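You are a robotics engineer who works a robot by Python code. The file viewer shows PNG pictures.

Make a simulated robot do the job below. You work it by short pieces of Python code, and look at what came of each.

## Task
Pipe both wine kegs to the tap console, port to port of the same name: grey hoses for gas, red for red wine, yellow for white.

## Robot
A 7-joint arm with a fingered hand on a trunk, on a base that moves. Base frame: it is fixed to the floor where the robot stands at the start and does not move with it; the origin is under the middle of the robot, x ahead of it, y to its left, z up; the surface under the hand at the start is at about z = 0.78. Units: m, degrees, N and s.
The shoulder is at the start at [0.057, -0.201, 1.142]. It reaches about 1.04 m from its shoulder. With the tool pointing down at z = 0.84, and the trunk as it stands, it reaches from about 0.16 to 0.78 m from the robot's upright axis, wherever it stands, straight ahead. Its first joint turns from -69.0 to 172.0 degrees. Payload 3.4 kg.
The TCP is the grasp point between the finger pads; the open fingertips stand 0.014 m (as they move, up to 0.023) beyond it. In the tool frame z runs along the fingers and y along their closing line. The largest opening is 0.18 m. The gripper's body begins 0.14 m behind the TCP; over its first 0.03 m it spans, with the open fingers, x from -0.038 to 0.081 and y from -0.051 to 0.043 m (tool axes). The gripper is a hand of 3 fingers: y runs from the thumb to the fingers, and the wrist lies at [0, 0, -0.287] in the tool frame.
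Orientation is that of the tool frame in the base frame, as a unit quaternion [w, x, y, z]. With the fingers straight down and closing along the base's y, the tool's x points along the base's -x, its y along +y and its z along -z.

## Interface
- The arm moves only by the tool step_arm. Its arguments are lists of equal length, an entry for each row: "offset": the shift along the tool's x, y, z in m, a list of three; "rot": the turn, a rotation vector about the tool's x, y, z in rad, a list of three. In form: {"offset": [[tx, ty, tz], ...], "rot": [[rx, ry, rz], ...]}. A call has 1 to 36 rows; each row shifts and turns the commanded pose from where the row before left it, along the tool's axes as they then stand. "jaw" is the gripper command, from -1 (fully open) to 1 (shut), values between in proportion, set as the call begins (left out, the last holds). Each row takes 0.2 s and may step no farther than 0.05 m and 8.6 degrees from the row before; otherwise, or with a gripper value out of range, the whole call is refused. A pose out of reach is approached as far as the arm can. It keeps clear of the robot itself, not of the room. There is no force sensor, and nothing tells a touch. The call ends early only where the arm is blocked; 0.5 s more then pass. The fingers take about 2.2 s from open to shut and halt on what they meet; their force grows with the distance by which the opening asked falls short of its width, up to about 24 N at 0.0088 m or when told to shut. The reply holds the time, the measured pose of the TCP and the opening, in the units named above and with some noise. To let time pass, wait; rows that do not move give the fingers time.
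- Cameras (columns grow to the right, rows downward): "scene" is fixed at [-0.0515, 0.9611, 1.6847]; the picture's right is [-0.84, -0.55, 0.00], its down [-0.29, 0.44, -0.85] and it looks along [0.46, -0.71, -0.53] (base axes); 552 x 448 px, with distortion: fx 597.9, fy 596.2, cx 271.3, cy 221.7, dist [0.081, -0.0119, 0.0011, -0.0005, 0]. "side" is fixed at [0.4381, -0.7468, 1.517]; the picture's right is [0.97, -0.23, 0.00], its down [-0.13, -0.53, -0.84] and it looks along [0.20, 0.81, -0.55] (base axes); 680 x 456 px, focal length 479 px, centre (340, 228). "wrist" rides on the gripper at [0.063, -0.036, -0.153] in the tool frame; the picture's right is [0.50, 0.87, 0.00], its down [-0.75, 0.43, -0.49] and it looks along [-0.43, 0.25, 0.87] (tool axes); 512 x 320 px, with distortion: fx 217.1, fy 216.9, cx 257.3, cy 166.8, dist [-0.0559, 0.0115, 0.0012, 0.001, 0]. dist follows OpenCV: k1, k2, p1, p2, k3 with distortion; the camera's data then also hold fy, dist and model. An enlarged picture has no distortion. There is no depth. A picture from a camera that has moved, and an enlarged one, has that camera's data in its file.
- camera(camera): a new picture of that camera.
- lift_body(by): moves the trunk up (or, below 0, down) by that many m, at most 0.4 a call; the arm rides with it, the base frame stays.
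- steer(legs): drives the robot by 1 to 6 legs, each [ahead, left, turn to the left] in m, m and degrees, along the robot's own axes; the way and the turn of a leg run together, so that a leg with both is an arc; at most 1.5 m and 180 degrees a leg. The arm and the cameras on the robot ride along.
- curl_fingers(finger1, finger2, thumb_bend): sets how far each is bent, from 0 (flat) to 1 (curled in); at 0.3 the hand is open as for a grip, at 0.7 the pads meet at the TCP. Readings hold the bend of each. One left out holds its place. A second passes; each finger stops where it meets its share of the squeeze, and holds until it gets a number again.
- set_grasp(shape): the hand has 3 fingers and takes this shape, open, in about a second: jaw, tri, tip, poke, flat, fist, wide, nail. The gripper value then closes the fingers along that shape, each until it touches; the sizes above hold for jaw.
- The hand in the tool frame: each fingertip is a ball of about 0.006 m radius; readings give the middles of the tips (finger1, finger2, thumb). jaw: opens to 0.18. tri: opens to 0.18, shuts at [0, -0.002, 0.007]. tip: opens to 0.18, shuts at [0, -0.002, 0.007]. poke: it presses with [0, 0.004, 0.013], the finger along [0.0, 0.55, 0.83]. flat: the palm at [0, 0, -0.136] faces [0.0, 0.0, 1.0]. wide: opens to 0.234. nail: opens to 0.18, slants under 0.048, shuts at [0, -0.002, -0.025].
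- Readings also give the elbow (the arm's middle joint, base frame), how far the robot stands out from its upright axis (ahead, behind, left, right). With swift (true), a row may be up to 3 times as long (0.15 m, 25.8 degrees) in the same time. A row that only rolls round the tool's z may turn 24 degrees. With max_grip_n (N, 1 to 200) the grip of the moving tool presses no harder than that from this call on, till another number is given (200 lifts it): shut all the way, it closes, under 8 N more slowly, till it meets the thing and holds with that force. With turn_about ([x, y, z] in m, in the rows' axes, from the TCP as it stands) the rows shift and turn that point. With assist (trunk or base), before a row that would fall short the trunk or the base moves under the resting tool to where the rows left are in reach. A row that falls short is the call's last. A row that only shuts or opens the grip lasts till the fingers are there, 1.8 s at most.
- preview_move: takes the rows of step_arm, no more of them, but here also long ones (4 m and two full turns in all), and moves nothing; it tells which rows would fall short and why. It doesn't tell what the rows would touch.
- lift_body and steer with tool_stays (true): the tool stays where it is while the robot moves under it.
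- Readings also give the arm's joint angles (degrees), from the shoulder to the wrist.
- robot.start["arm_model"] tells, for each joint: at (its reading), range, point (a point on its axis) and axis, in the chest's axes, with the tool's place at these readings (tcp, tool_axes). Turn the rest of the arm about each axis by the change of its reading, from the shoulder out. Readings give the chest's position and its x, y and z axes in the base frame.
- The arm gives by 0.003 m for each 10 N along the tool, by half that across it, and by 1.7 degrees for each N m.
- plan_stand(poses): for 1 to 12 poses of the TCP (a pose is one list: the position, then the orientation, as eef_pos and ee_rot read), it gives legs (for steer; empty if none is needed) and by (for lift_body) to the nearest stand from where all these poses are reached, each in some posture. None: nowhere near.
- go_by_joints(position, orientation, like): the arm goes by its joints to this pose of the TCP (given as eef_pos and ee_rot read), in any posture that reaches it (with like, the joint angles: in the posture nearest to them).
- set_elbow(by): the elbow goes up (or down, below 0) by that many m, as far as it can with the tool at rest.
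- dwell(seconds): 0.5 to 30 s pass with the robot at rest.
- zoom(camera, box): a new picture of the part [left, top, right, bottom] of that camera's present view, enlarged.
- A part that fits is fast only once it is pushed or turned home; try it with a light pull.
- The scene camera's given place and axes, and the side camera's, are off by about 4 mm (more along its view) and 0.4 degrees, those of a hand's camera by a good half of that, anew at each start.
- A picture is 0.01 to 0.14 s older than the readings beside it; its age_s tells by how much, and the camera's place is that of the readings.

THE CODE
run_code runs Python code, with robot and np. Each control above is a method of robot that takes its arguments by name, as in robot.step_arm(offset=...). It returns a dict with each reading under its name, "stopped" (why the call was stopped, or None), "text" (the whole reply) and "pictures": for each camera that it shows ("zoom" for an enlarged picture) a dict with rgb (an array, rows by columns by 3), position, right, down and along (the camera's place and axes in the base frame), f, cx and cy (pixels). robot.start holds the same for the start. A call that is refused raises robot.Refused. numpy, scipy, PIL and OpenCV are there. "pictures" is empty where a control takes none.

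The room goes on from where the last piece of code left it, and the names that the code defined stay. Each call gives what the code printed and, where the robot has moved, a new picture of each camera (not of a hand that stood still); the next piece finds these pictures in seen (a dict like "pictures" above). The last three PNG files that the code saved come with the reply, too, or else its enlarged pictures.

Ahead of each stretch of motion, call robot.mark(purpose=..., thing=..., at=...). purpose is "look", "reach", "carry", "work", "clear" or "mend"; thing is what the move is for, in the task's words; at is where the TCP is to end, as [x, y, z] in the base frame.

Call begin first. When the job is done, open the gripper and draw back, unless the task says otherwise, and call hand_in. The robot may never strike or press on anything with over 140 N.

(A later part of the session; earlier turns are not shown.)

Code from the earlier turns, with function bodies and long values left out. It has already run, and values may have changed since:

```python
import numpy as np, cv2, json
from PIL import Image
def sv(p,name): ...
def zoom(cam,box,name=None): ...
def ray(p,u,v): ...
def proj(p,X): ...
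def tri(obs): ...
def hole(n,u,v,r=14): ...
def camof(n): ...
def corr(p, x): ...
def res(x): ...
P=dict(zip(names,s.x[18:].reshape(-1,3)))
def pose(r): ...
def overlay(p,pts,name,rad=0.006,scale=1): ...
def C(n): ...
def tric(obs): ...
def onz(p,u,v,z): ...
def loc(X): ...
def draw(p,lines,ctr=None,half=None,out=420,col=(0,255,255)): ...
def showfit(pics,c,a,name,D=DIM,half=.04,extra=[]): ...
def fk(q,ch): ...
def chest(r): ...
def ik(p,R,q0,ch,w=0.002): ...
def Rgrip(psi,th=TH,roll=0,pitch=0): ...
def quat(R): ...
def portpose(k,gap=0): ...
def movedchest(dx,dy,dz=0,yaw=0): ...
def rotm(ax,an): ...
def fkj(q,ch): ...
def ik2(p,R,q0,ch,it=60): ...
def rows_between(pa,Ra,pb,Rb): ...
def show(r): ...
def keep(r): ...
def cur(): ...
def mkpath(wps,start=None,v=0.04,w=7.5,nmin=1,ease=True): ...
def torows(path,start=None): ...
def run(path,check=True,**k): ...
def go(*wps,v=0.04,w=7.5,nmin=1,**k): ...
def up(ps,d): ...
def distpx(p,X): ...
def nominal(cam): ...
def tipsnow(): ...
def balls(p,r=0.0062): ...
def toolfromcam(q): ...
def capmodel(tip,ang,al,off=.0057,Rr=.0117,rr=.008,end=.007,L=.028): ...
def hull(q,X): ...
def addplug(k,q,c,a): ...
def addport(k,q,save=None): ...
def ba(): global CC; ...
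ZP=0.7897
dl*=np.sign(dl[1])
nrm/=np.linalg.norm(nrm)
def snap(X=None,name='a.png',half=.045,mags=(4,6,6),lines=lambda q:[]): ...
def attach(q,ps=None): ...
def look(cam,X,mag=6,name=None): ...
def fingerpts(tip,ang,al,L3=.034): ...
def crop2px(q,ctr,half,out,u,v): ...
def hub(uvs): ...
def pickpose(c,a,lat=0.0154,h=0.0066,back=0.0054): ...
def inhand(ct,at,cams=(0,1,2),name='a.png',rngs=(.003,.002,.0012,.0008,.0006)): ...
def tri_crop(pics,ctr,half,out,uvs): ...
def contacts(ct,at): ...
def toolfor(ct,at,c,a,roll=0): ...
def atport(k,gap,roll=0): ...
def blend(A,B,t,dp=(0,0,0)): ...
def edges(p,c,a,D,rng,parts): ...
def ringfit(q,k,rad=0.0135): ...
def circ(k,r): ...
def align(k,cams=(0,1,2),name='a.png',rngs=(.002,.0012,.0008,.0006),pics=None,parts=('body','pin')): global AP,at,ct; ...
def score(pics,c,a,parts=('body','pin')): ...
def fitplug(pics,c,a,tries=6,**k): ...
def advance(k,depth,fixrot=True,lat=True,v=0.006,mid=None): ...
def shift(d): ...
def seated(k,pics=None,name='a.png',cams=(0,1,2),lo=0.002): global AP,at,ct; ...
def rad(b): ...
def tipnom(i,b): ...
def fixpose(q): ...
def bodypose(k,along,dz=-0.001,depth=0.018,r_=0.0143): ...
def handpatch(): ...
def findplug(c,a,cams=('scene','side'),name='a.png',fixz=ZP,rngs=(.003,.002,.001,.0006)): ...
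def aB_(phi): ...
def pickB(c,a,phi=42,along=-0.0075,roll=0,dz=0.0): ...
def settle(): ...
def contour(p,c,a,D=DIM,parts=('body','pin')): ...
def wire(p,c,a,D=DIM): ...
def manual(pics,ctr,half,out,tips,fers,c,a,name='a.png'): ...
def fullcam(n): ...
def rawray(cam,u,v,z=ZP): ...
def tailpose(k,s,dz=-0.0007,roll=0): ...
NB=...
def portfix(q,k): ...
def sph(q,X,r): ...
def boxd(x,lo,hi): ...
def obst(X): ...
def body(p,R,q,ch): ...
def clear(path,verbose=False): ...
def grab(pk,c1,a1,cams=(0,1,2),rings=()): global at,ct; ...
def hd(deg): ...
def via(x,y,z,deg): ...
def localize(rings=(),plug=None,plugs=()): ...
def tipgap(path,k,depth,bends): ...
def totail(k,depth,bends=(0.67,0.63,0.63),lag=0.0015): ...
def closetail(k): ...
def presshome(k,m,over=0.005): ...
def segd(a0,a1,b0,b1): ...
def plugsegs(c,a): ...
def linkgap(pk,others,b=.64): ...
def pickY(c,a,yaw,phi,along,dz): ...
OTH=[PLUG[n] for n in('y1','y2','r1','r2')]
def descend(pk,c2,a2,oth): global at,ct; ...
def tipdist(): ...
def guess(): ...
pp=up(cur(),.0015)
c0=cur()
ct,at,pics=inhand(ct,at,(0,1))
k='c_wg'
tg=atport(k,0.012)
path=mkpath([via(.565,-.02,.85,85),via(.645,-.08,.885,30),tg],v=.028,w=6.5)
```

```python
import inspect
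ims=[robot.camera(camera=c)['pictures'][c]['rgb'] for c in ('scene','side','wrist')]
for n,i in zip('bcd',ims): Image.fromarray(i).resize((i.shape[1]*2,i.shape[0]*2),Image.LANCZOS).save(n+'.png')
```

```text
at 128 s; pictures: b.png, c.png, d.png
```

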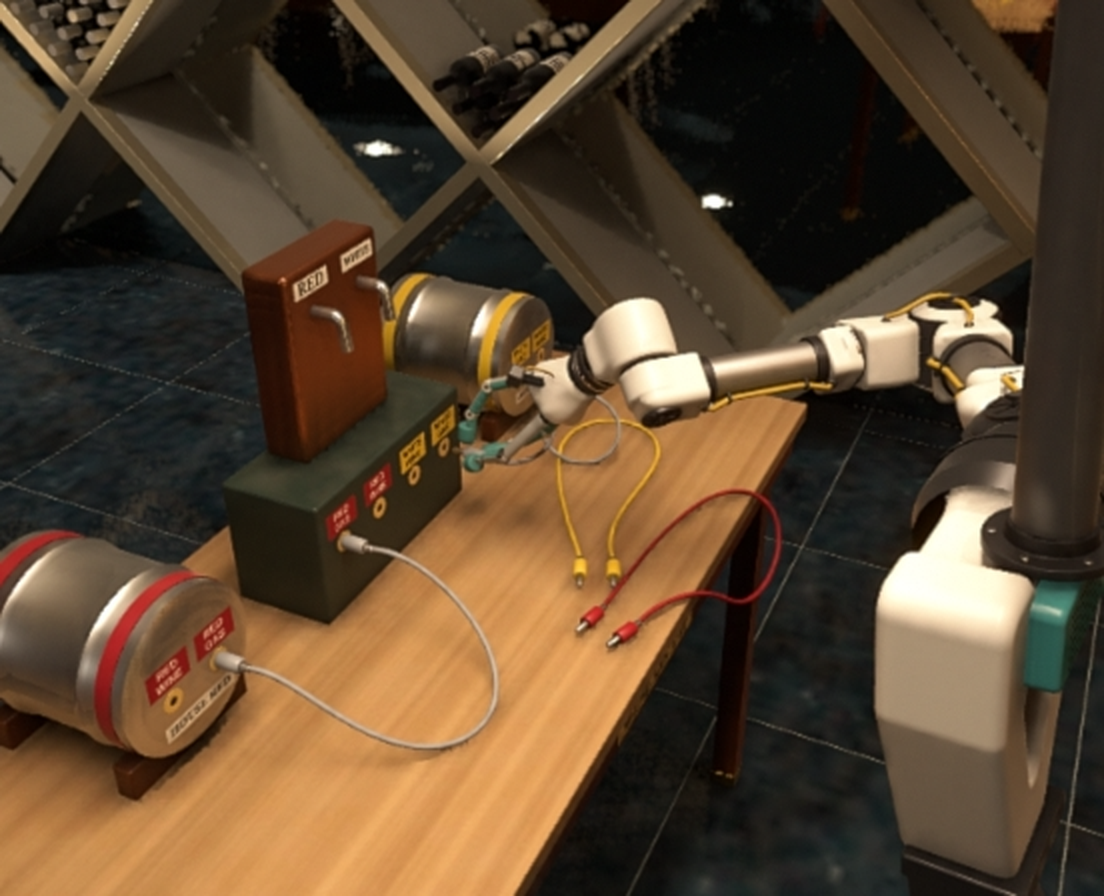

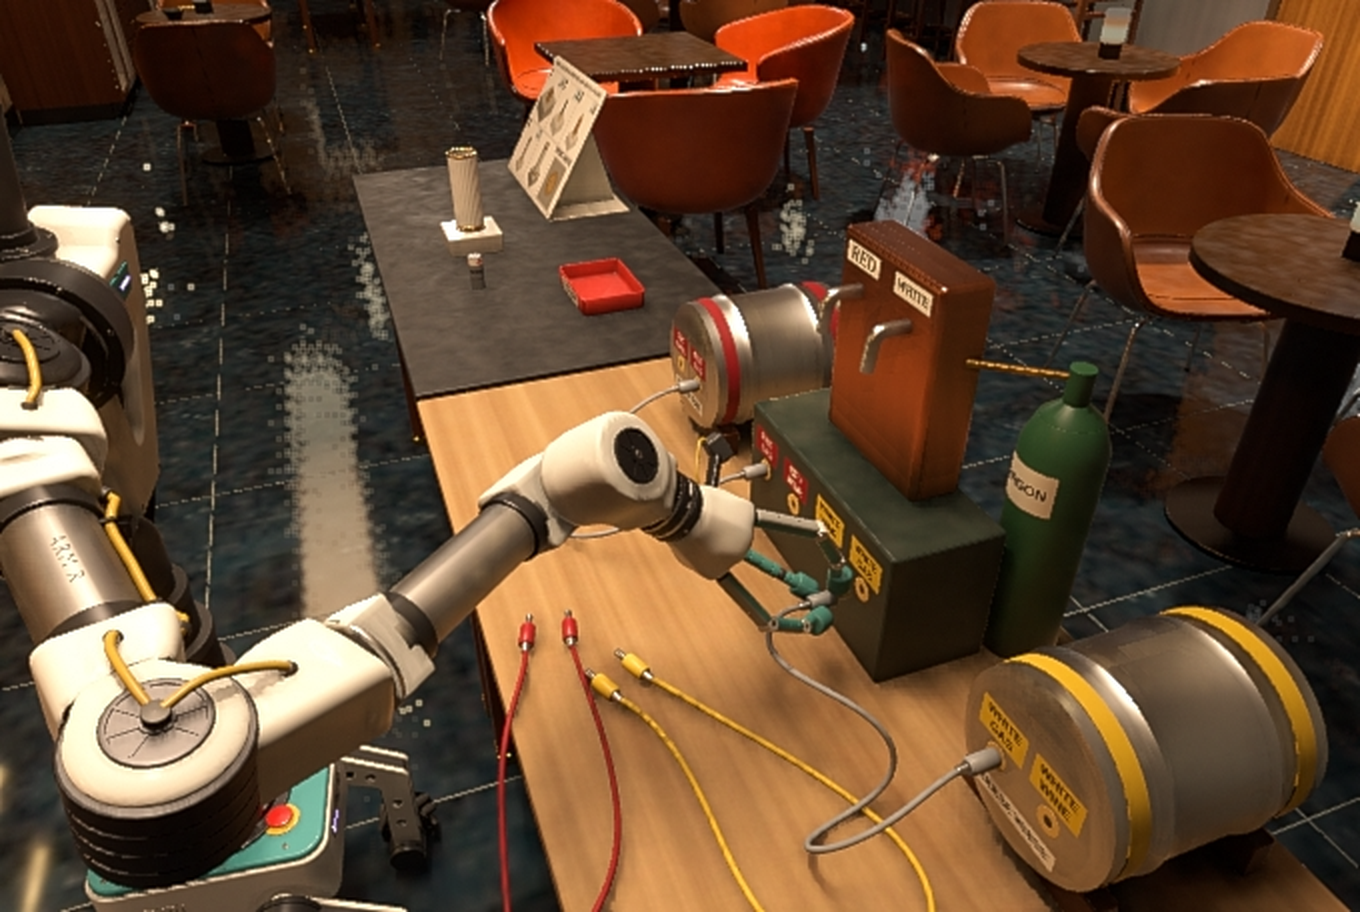

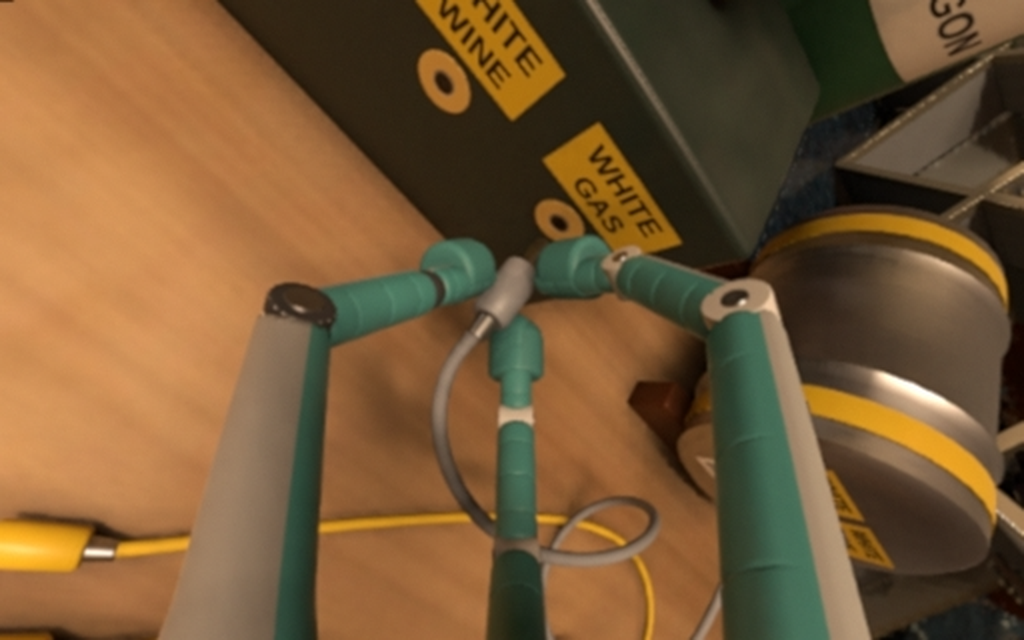

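```python
k='c_wg'
robot.mark(purpose='work',thing='grey gas hose plug into console WHITE GAS port',at=[float(v) for v in advance(k,0.018)[0]])
r=go(advance(k,-0.005),advance(k,0.009),v=0.005);tipdist()
localize(NB[k]);x=seated(k);contacts(ct,at)
```

```text
6 rows; err mm [ 0.3 -0.7 -0.8] deg [-0.15  0.07  0.08] stopped None
bend [0.66, 0.66, 0.69] tips [[0.0137, 0.0084, 0.0076], [-0.0128, 0.0076, 0.0097], [-0.0001, -0.0157, 0.011]] tip distance 26.6
localize ['c_ww'] shift mm [0.3 0.3 0.3] sd [0.6 0.3 0.8] deg [ 0.02 -0.01 -0.01] cost 0.2
depth 5.4 mm (home 18) yaw 0.9 pitch 0.0 score 73.6
  along 12.3 radial 18.7;  along -4.1 radial 13.3;  along 0.4 radial 12.9; angles [79, 176, 105]
at 130 s; pictures: scene, wrist, side, a.png
```

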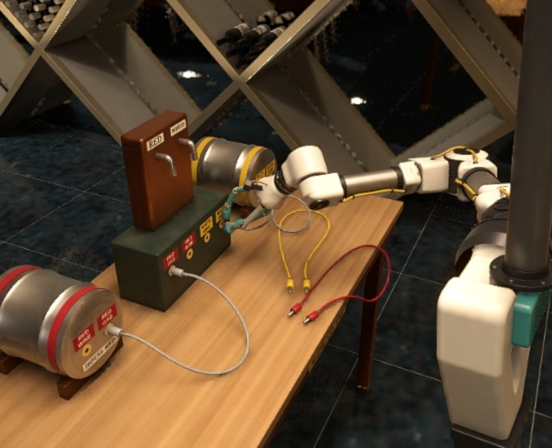

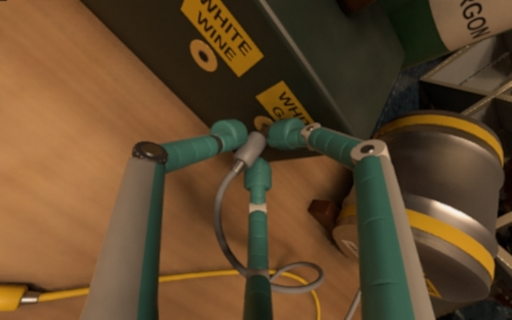

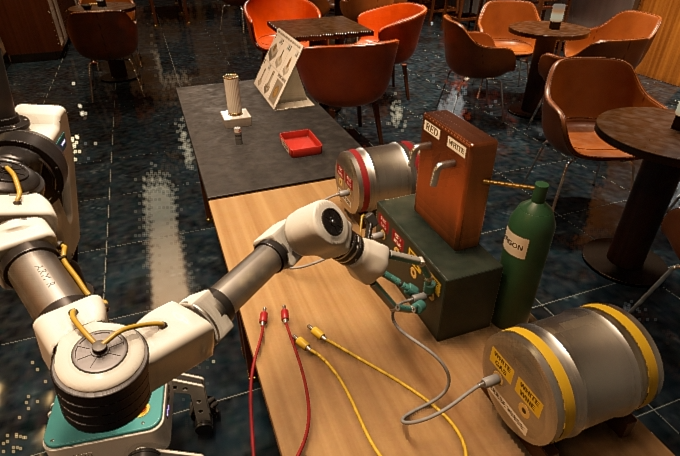

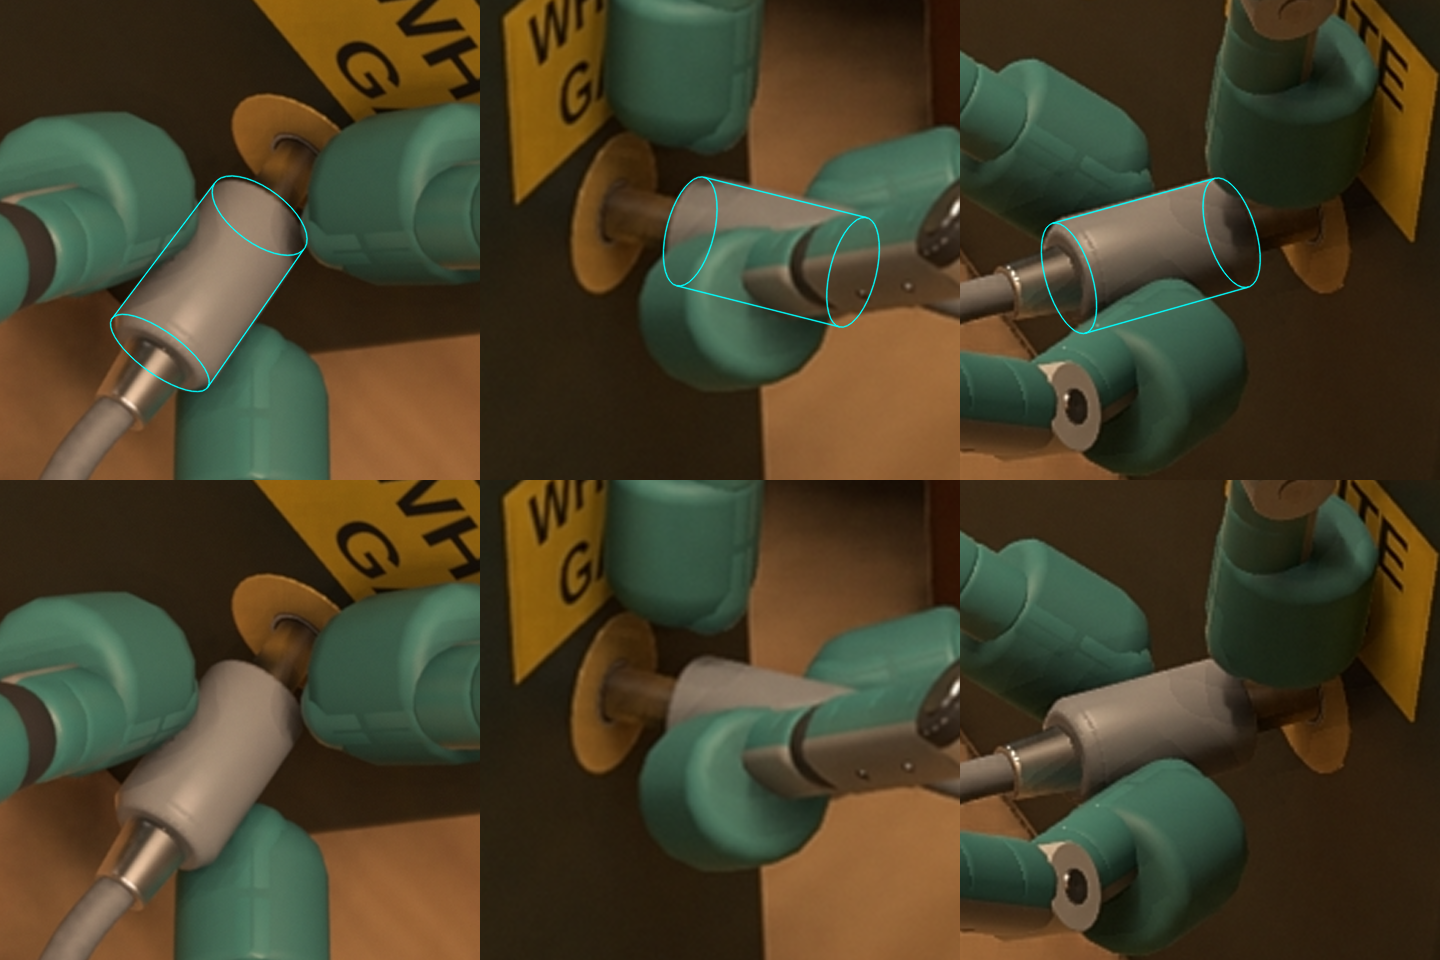

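```python
r=go(advance(k,0.0118,fixrot=False),v=0.003,max_grip_n=14);tipdist()
localize(NB[k]);x=seated(k);contacts(ct,at)
```

```text
4 rows; err mm [-0.1  0.1  0.2] deg [-0.02  0.01  0.01] stopped None
bend [0.66, 0.65, 0.7] tips [[0.0137, 0.0084, 0.0076], [-0.0128, 0.0076, 0.0097], [-0.0008, -0.0154, 0.0122]] tip distance 26.1
localize ['c_ww'] shift mm [-0.2  0.1 -0.1] sd [0.5 0.3 0.8] deg [-0.01  0.    0.01] cost 0.1
depth 5.6 mm (home 18) yaw 0.2 pitch 1.8 score 75.1
  along 19.1 radial 19.4;  along 2.1 radial 13.1;  along 6.8 radial 12.6; angles [76, 179, 104]
at 131 s; pictures: scene, wrist, side, a.png
```

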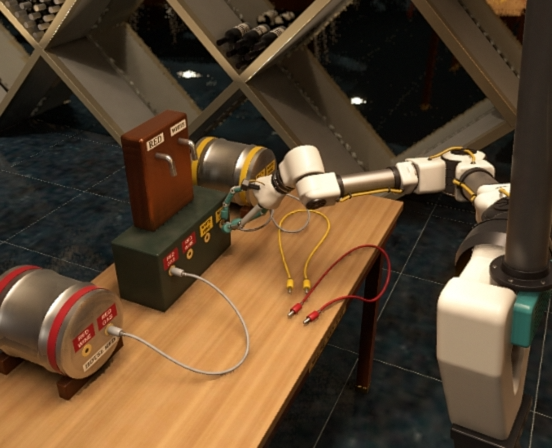

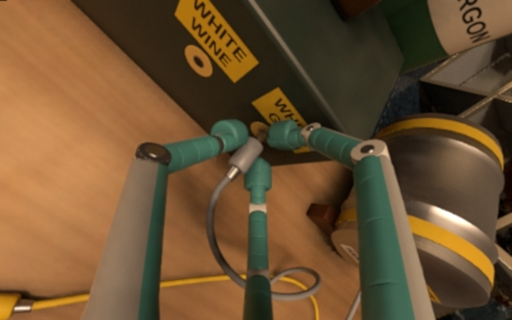

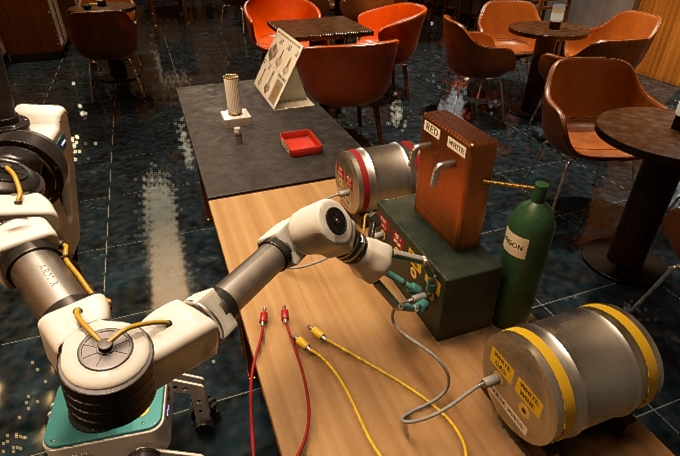

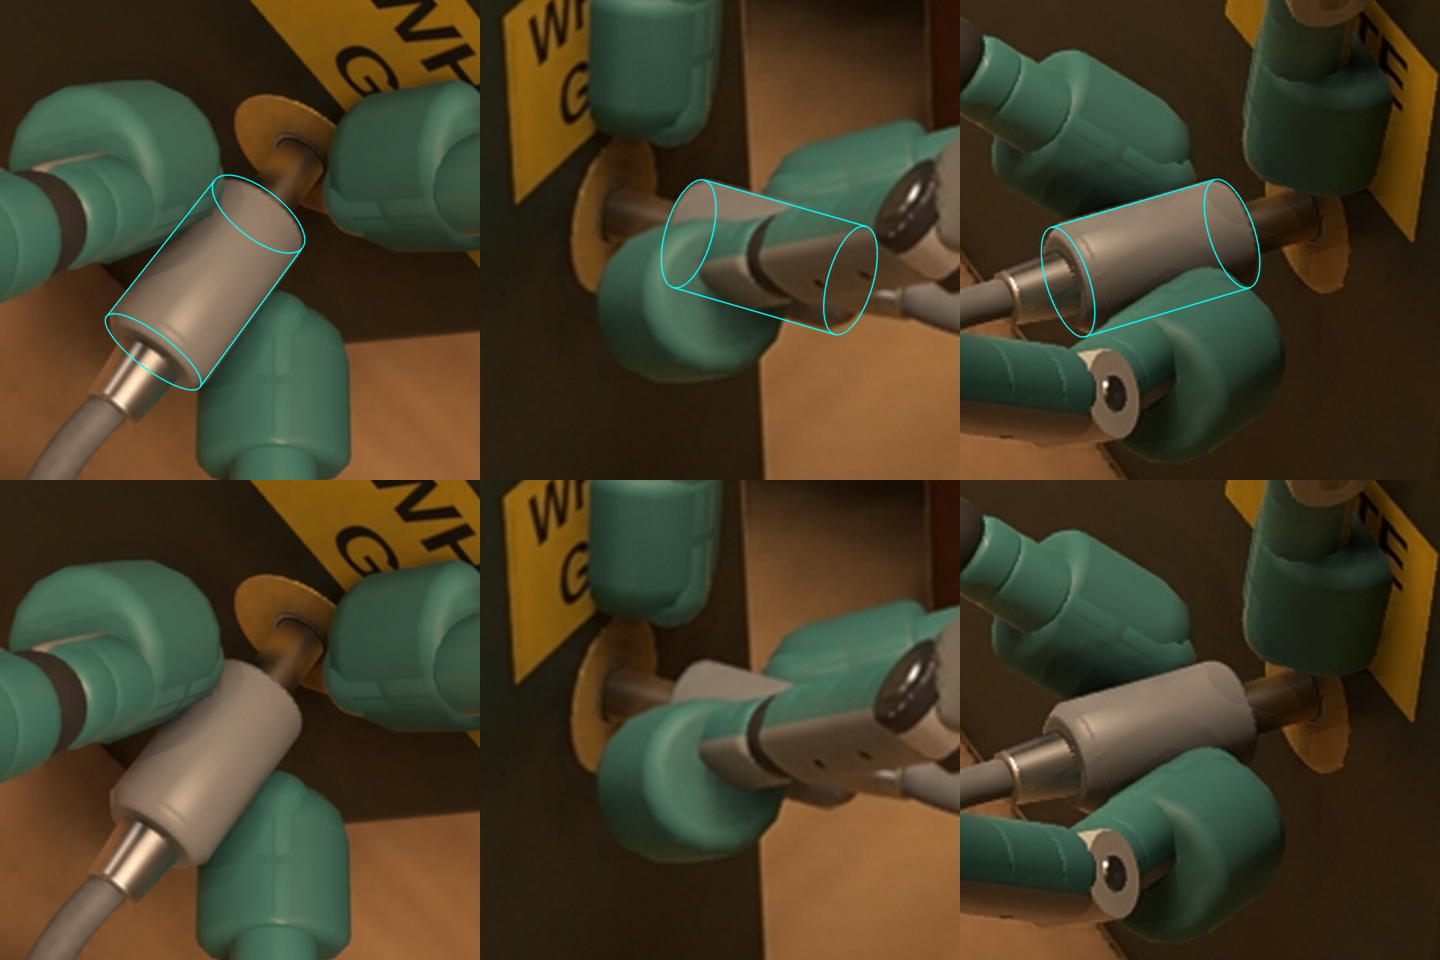

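```python
ct0,at0=ct.copy(),at.copy()
pics=[portfix(look(n,P[k]-nrm*.012,m),k) for n,m in zip(('wrist','scene','side'),(6,6,6))]
align(k,pics=pics,rngs=(.001,.0006,.0005))
ct1,at1=ct.copy(),at.copy()
p,R=cur();c=p+R@ct;a=R@at
t=((P[k]-c)@nrm)/(a@nrm);d=c+a*t-P[k];print('axis at ring: left %.2f up %.2f'%(d@dl*1000,d[2]*1000))
Image.fromarray(np.vstack([np.hstack([draw(q,L(q),P[k]-nrm*.004,.016,520) for q in pics]) for L in(lambda q:wire(q,c,a)+[circ(k,.0135),circ(k,.0045)],lambda q:[])])).save('b.png')
ct,at=ct0,at0
```

```text
tip: depth 5.5 left -0.12 up 0.22 mm; yaw 0.0 pitch 1.4 res 0.098 [33, 44, 46] in tool [-0.0097 -0.0051  0.0077] [0.6808 0.2334 0.6943]
axis at ring: left -0.12 up 0.09
at 131 s; pictures: a.png, b.png
```

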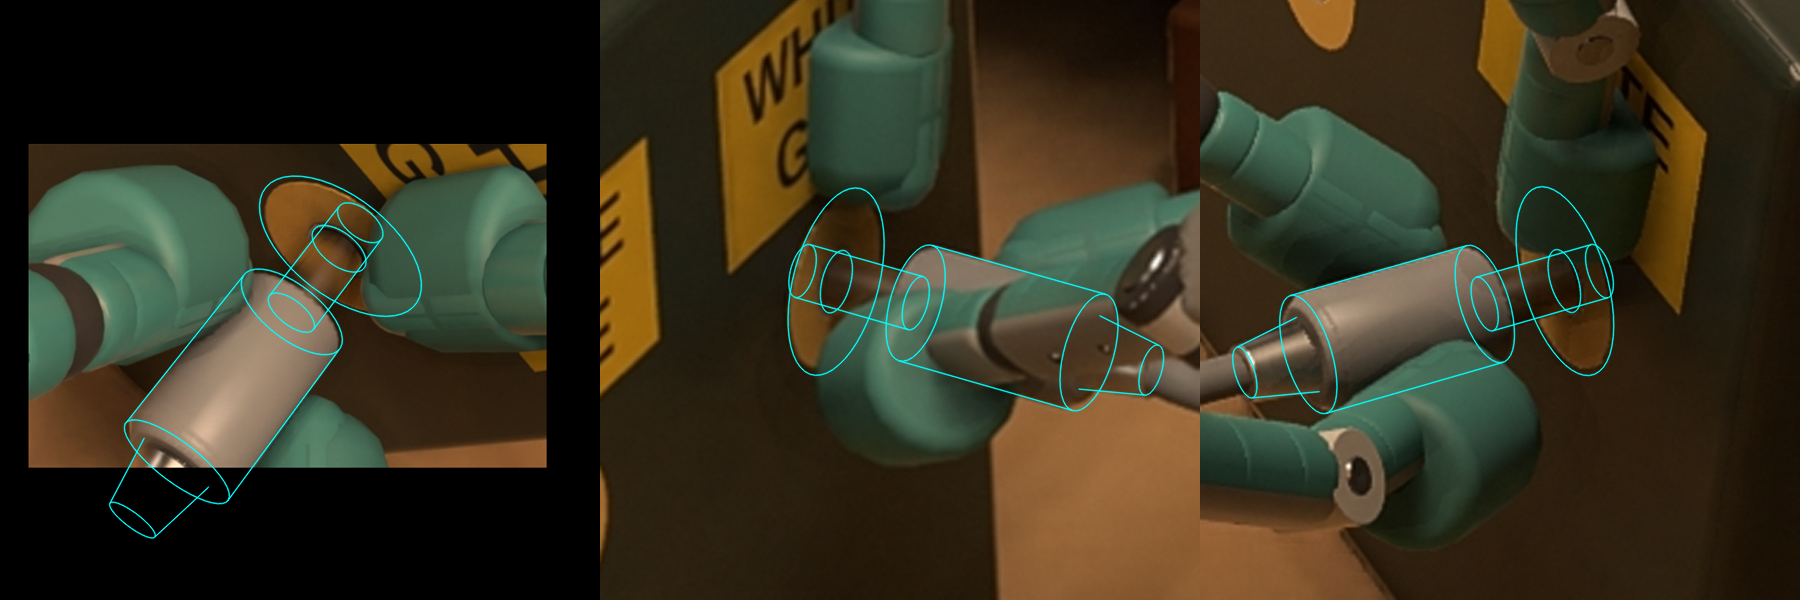

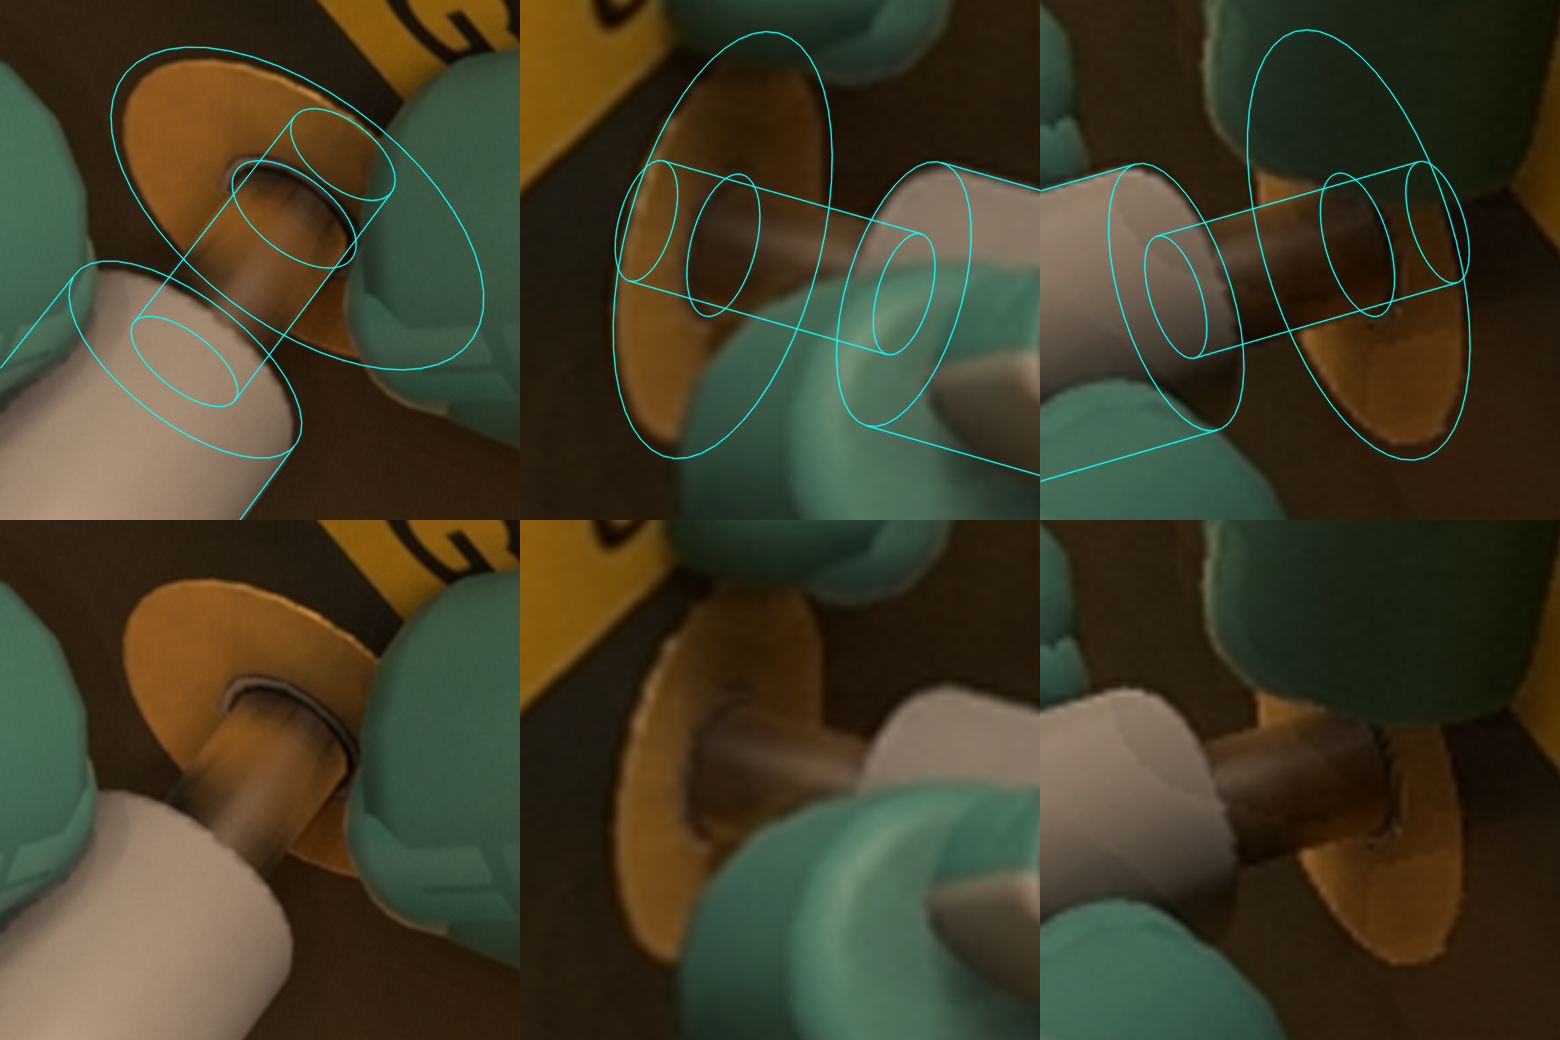

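```python
keep(robot.curl_fingers(finger1=0.69,finger2=0.73,thumb_bend=0.73));tipdist()
localize(NB[k]);x=seated(k);contacts(ct,at)
```

```text
bend [0.69, 0.66, 0.7] tips [[0.008, 0.0051, 0.0083], [-0.0109, 0.011, 0.0092], [-0.0003, -0.0123, 0.0114]] tip distance 25.7
localize ['c_ww'] shift mm [-0.2  0.4 -0.1] sd [0.5 0.3 0.8] deg [0.   0.   0.02] cost 0.2
depth 5.9 mm (home 18) yaw 4.5 pitch -2.2 score 66.0
  along 13.3 radial 13.2;  along 2.2 radial 13.2;  along 7.5 radial 11.9; angles [77, 173, 96]
at 132 s; pictures: scene, wrist, side, a.png
```

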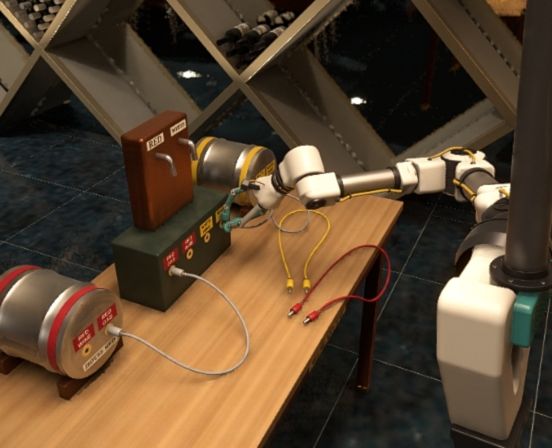

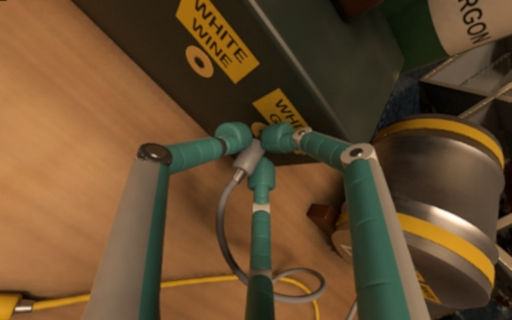

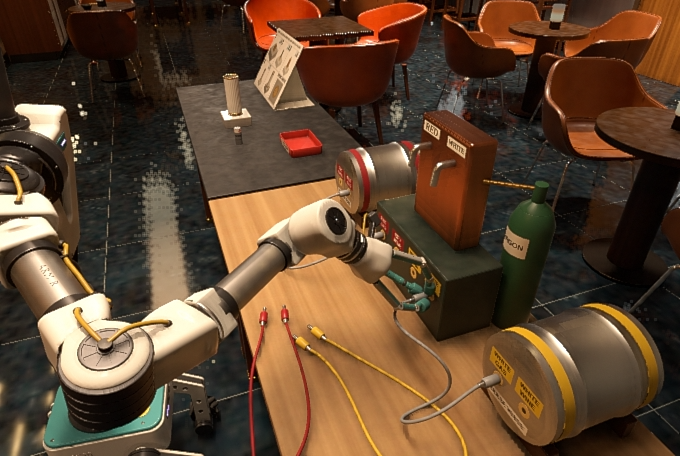

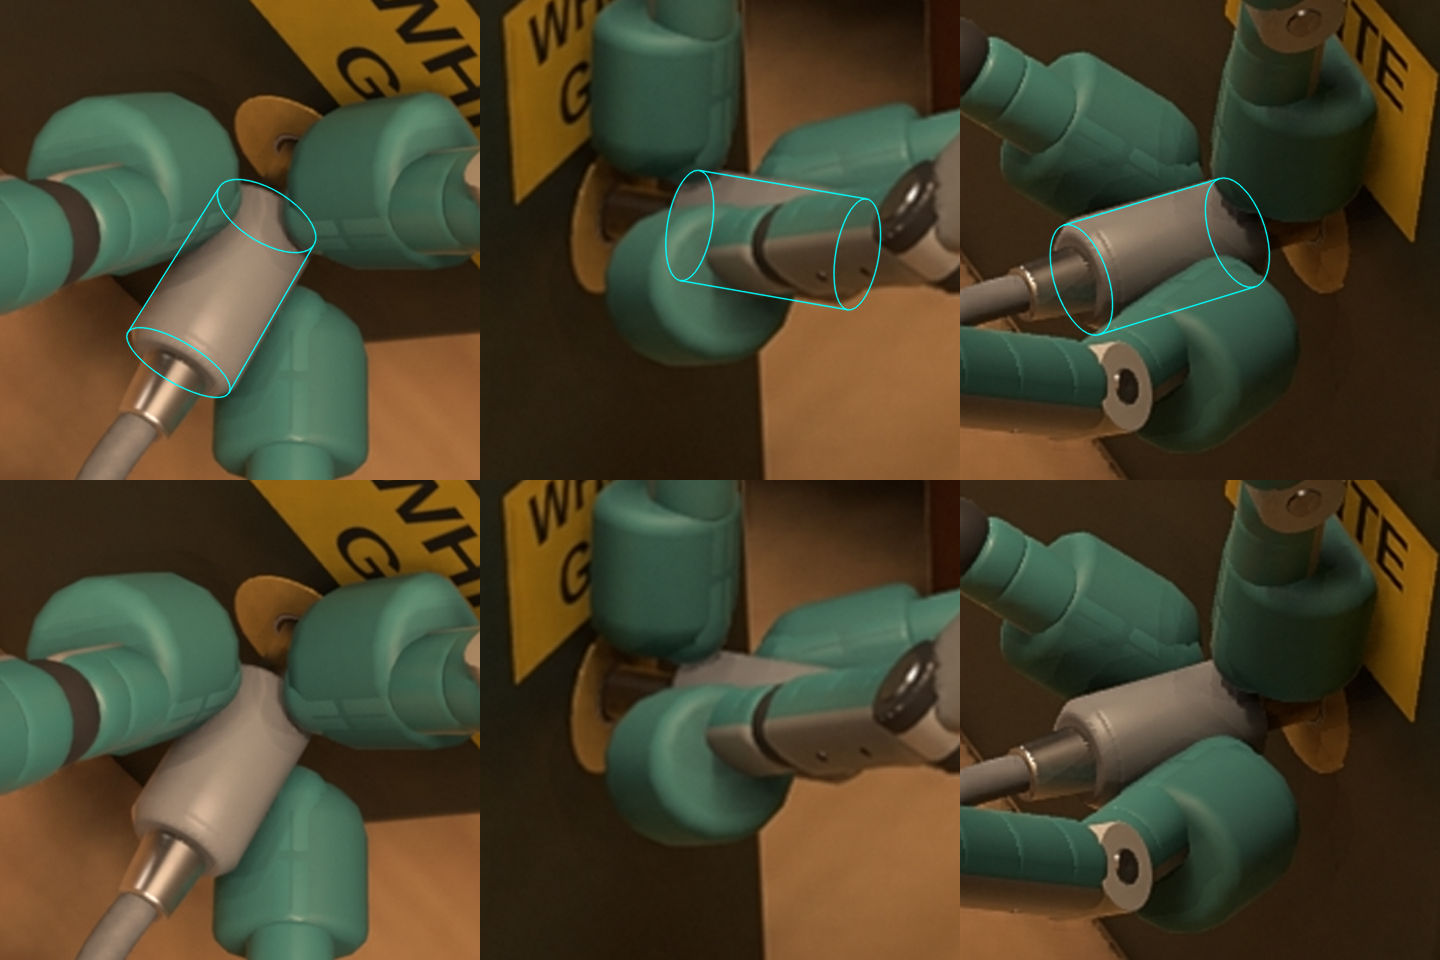

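```python
r=go(advance(k,0.0065),advance(k,0.0122),v=0.003,w=3);tipdist()
localize(NB[k]);x=seated(k);contacts(ct,at)
```

```text
5 rows; err mm [-1.   1.1 -0.5] deg [0.37 0.2  0.19] stopped None
bend [0.69, 0.66, 0.7] tips [[0.0082, 0.0047, 0.0072], [-0.0117, 0.0128, 0.0089], [0.0003, -0.0105, 0.0096]] tip distance 26.2
localize ['c_ww'] shift mm [-0.4 -0.5 -0.3] sd [0.5 0.3 0.8] deg [-0.02  0.    0.01] cost 0.3
depth 10.9 mm (home 18) yaw 2.4 pitch -1.0 score 64.2
  along 13.1 radial 13.2;  along 2.0 radial 13.9;  along 8.1 radial 11.7; angles [86, 169, 83]
at 133 s; pictures: scene, wrist, side, a.png
```

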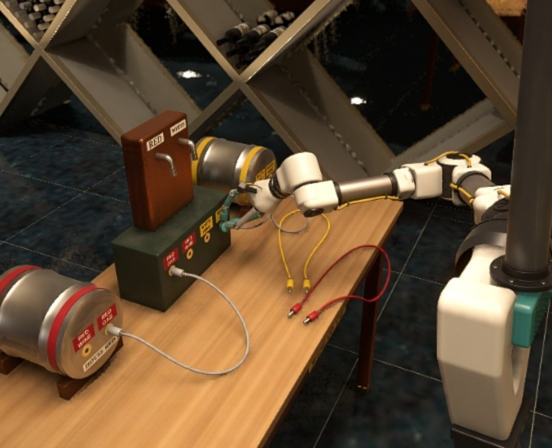

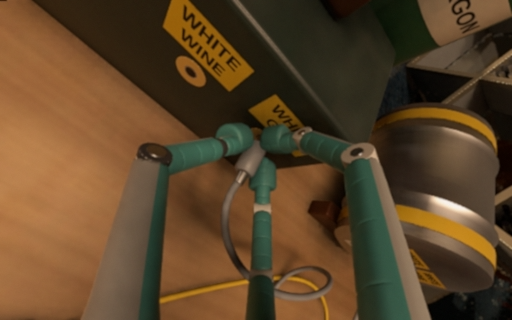

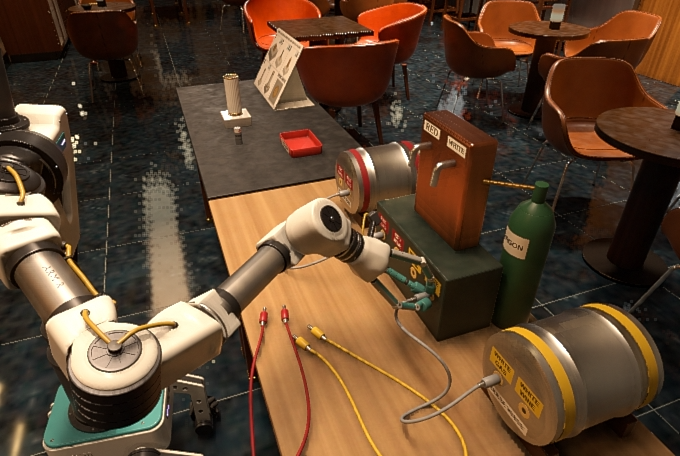

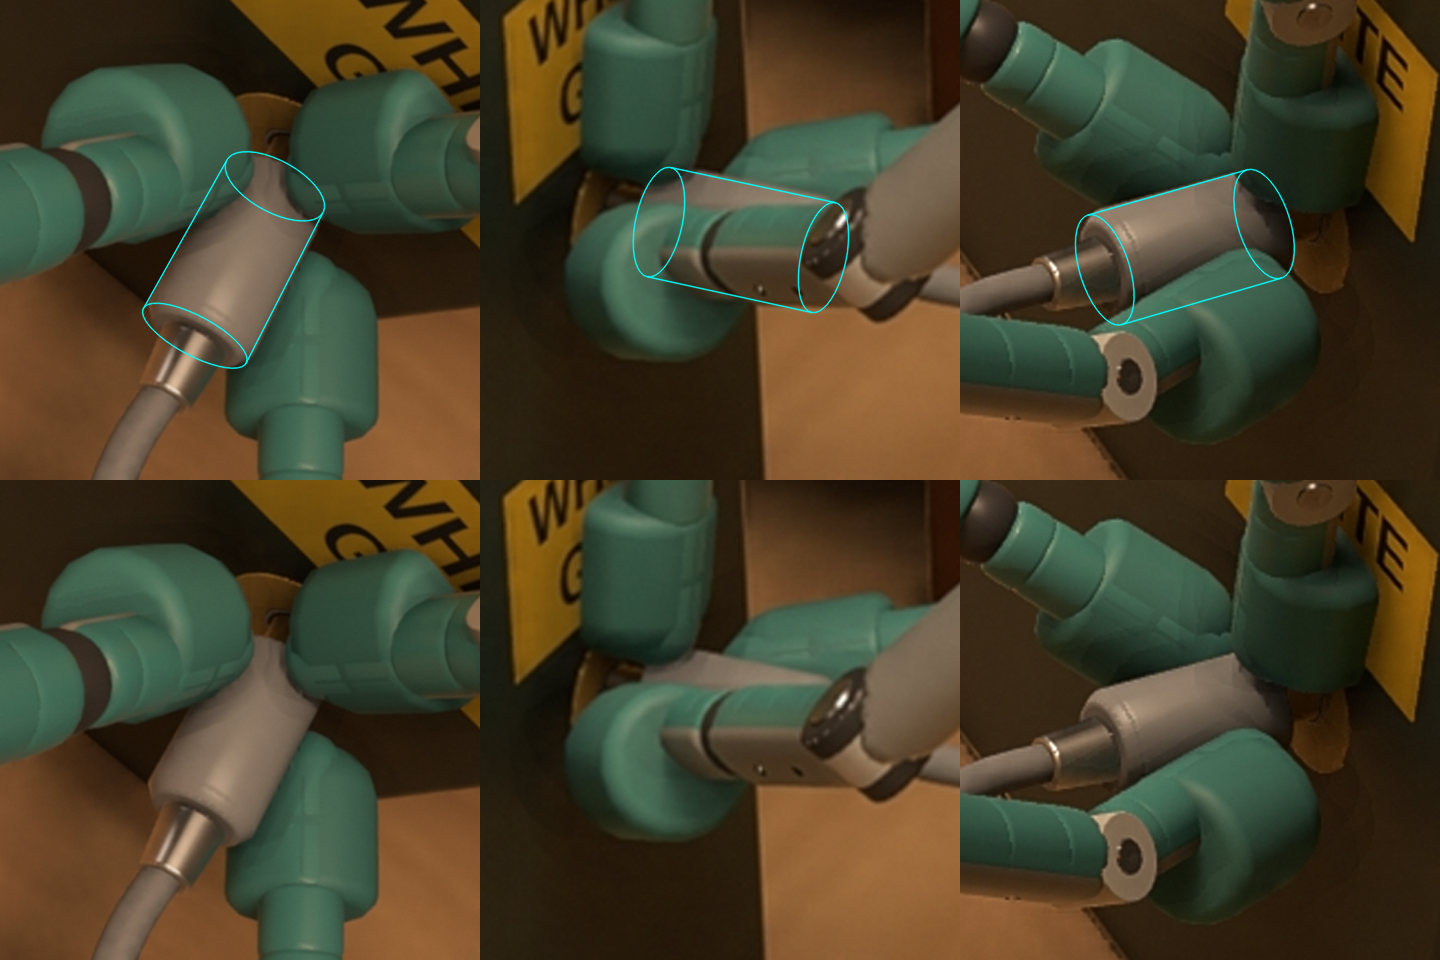

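```python
keep(robot.curl_fingers(finger1=0.68,finger2=0.63,thumb_bend=0.63))
localize(NB[k]);x=seated(k)
path=totail(k,x[0],bends=(0.68,0.63,0.63))
```

```text
localize ['c_ww'] shift mm [0.4 0.  0.3] sd [0.5 0.3 0.8] deg [ 0.01 -0.   -0.02] cost 0.2
depth 10.7 mm (home 18) yaw 1.8 pitch 3.7 score 77.5
tip gaps mm [[3, 3, 7], [3, 4, 7], [3, 4, 7], [2, 7, 8], [0, 10, 11], [-1, 10, 11]]
at 135 s; pictures: scene, wrist, side, a.png
```

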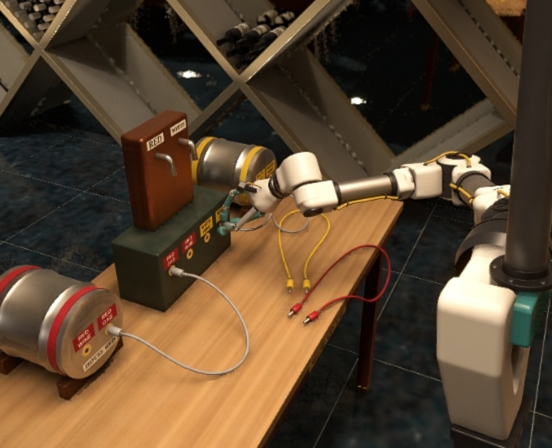

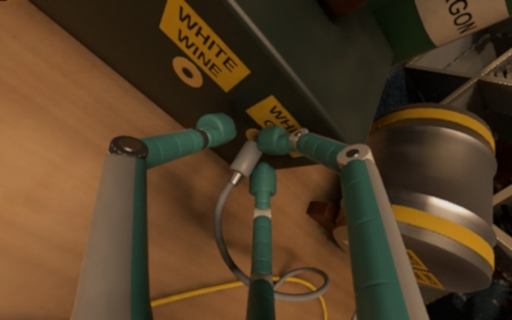

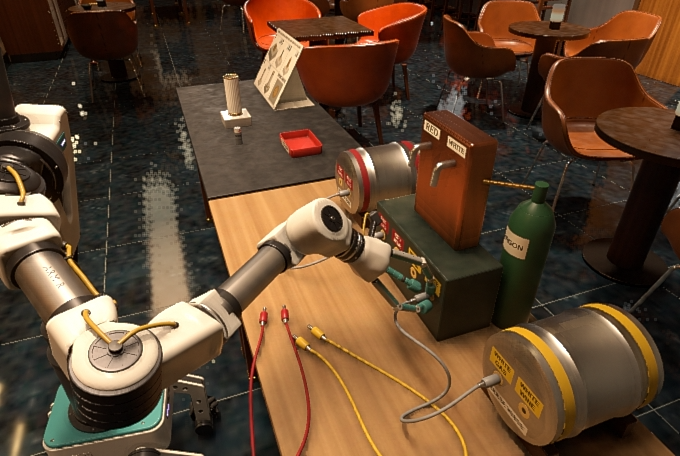

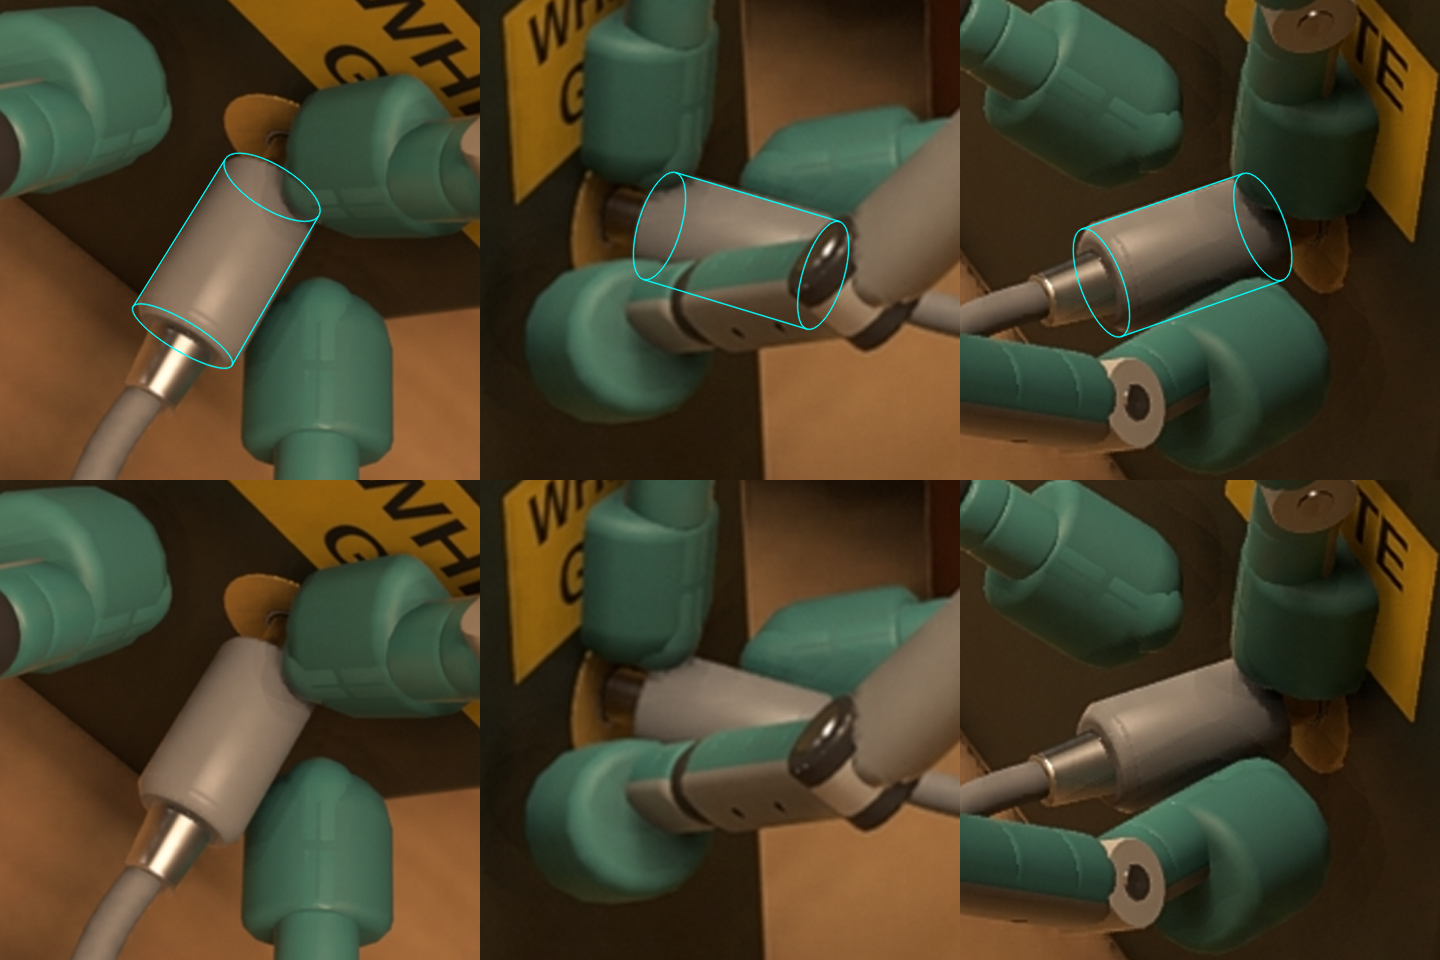

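```python
run(path);m=closetail(k);x=seated(k,lo=.008);contacts(ct,at)
```

```text
6 rows; err mm [-0.8 -0.9 -1.6] deg [-0.3  -0.04 -0.12] stopped None
[0.65, 0.68, 0.7] [[0.0149, 0.0093, 0.0064], [-0.008, 0.0079, 0.0077], [-0.0003, -0.0077, 0.0081]]
localize ['c_wg', 'c_ww'] shift mm [-0.1  0.2 -0.3] sd [0.5 0.2 0.5] deg [-0.01  0.01  0.01] cost 0.1
tips mid: behind ring 43.9 left -2.5 up -0.5
depth 11.3 mm (home 18) yaw 2.4 pitch 1.0 score 56.9
  along -10.5 radial 17.1;  along -23.4 radial 9.4;  along -23.1 radial 8.1; angles [86, 177, 91]
at 138 s; pictures: scene, wrist, side, a.png
```

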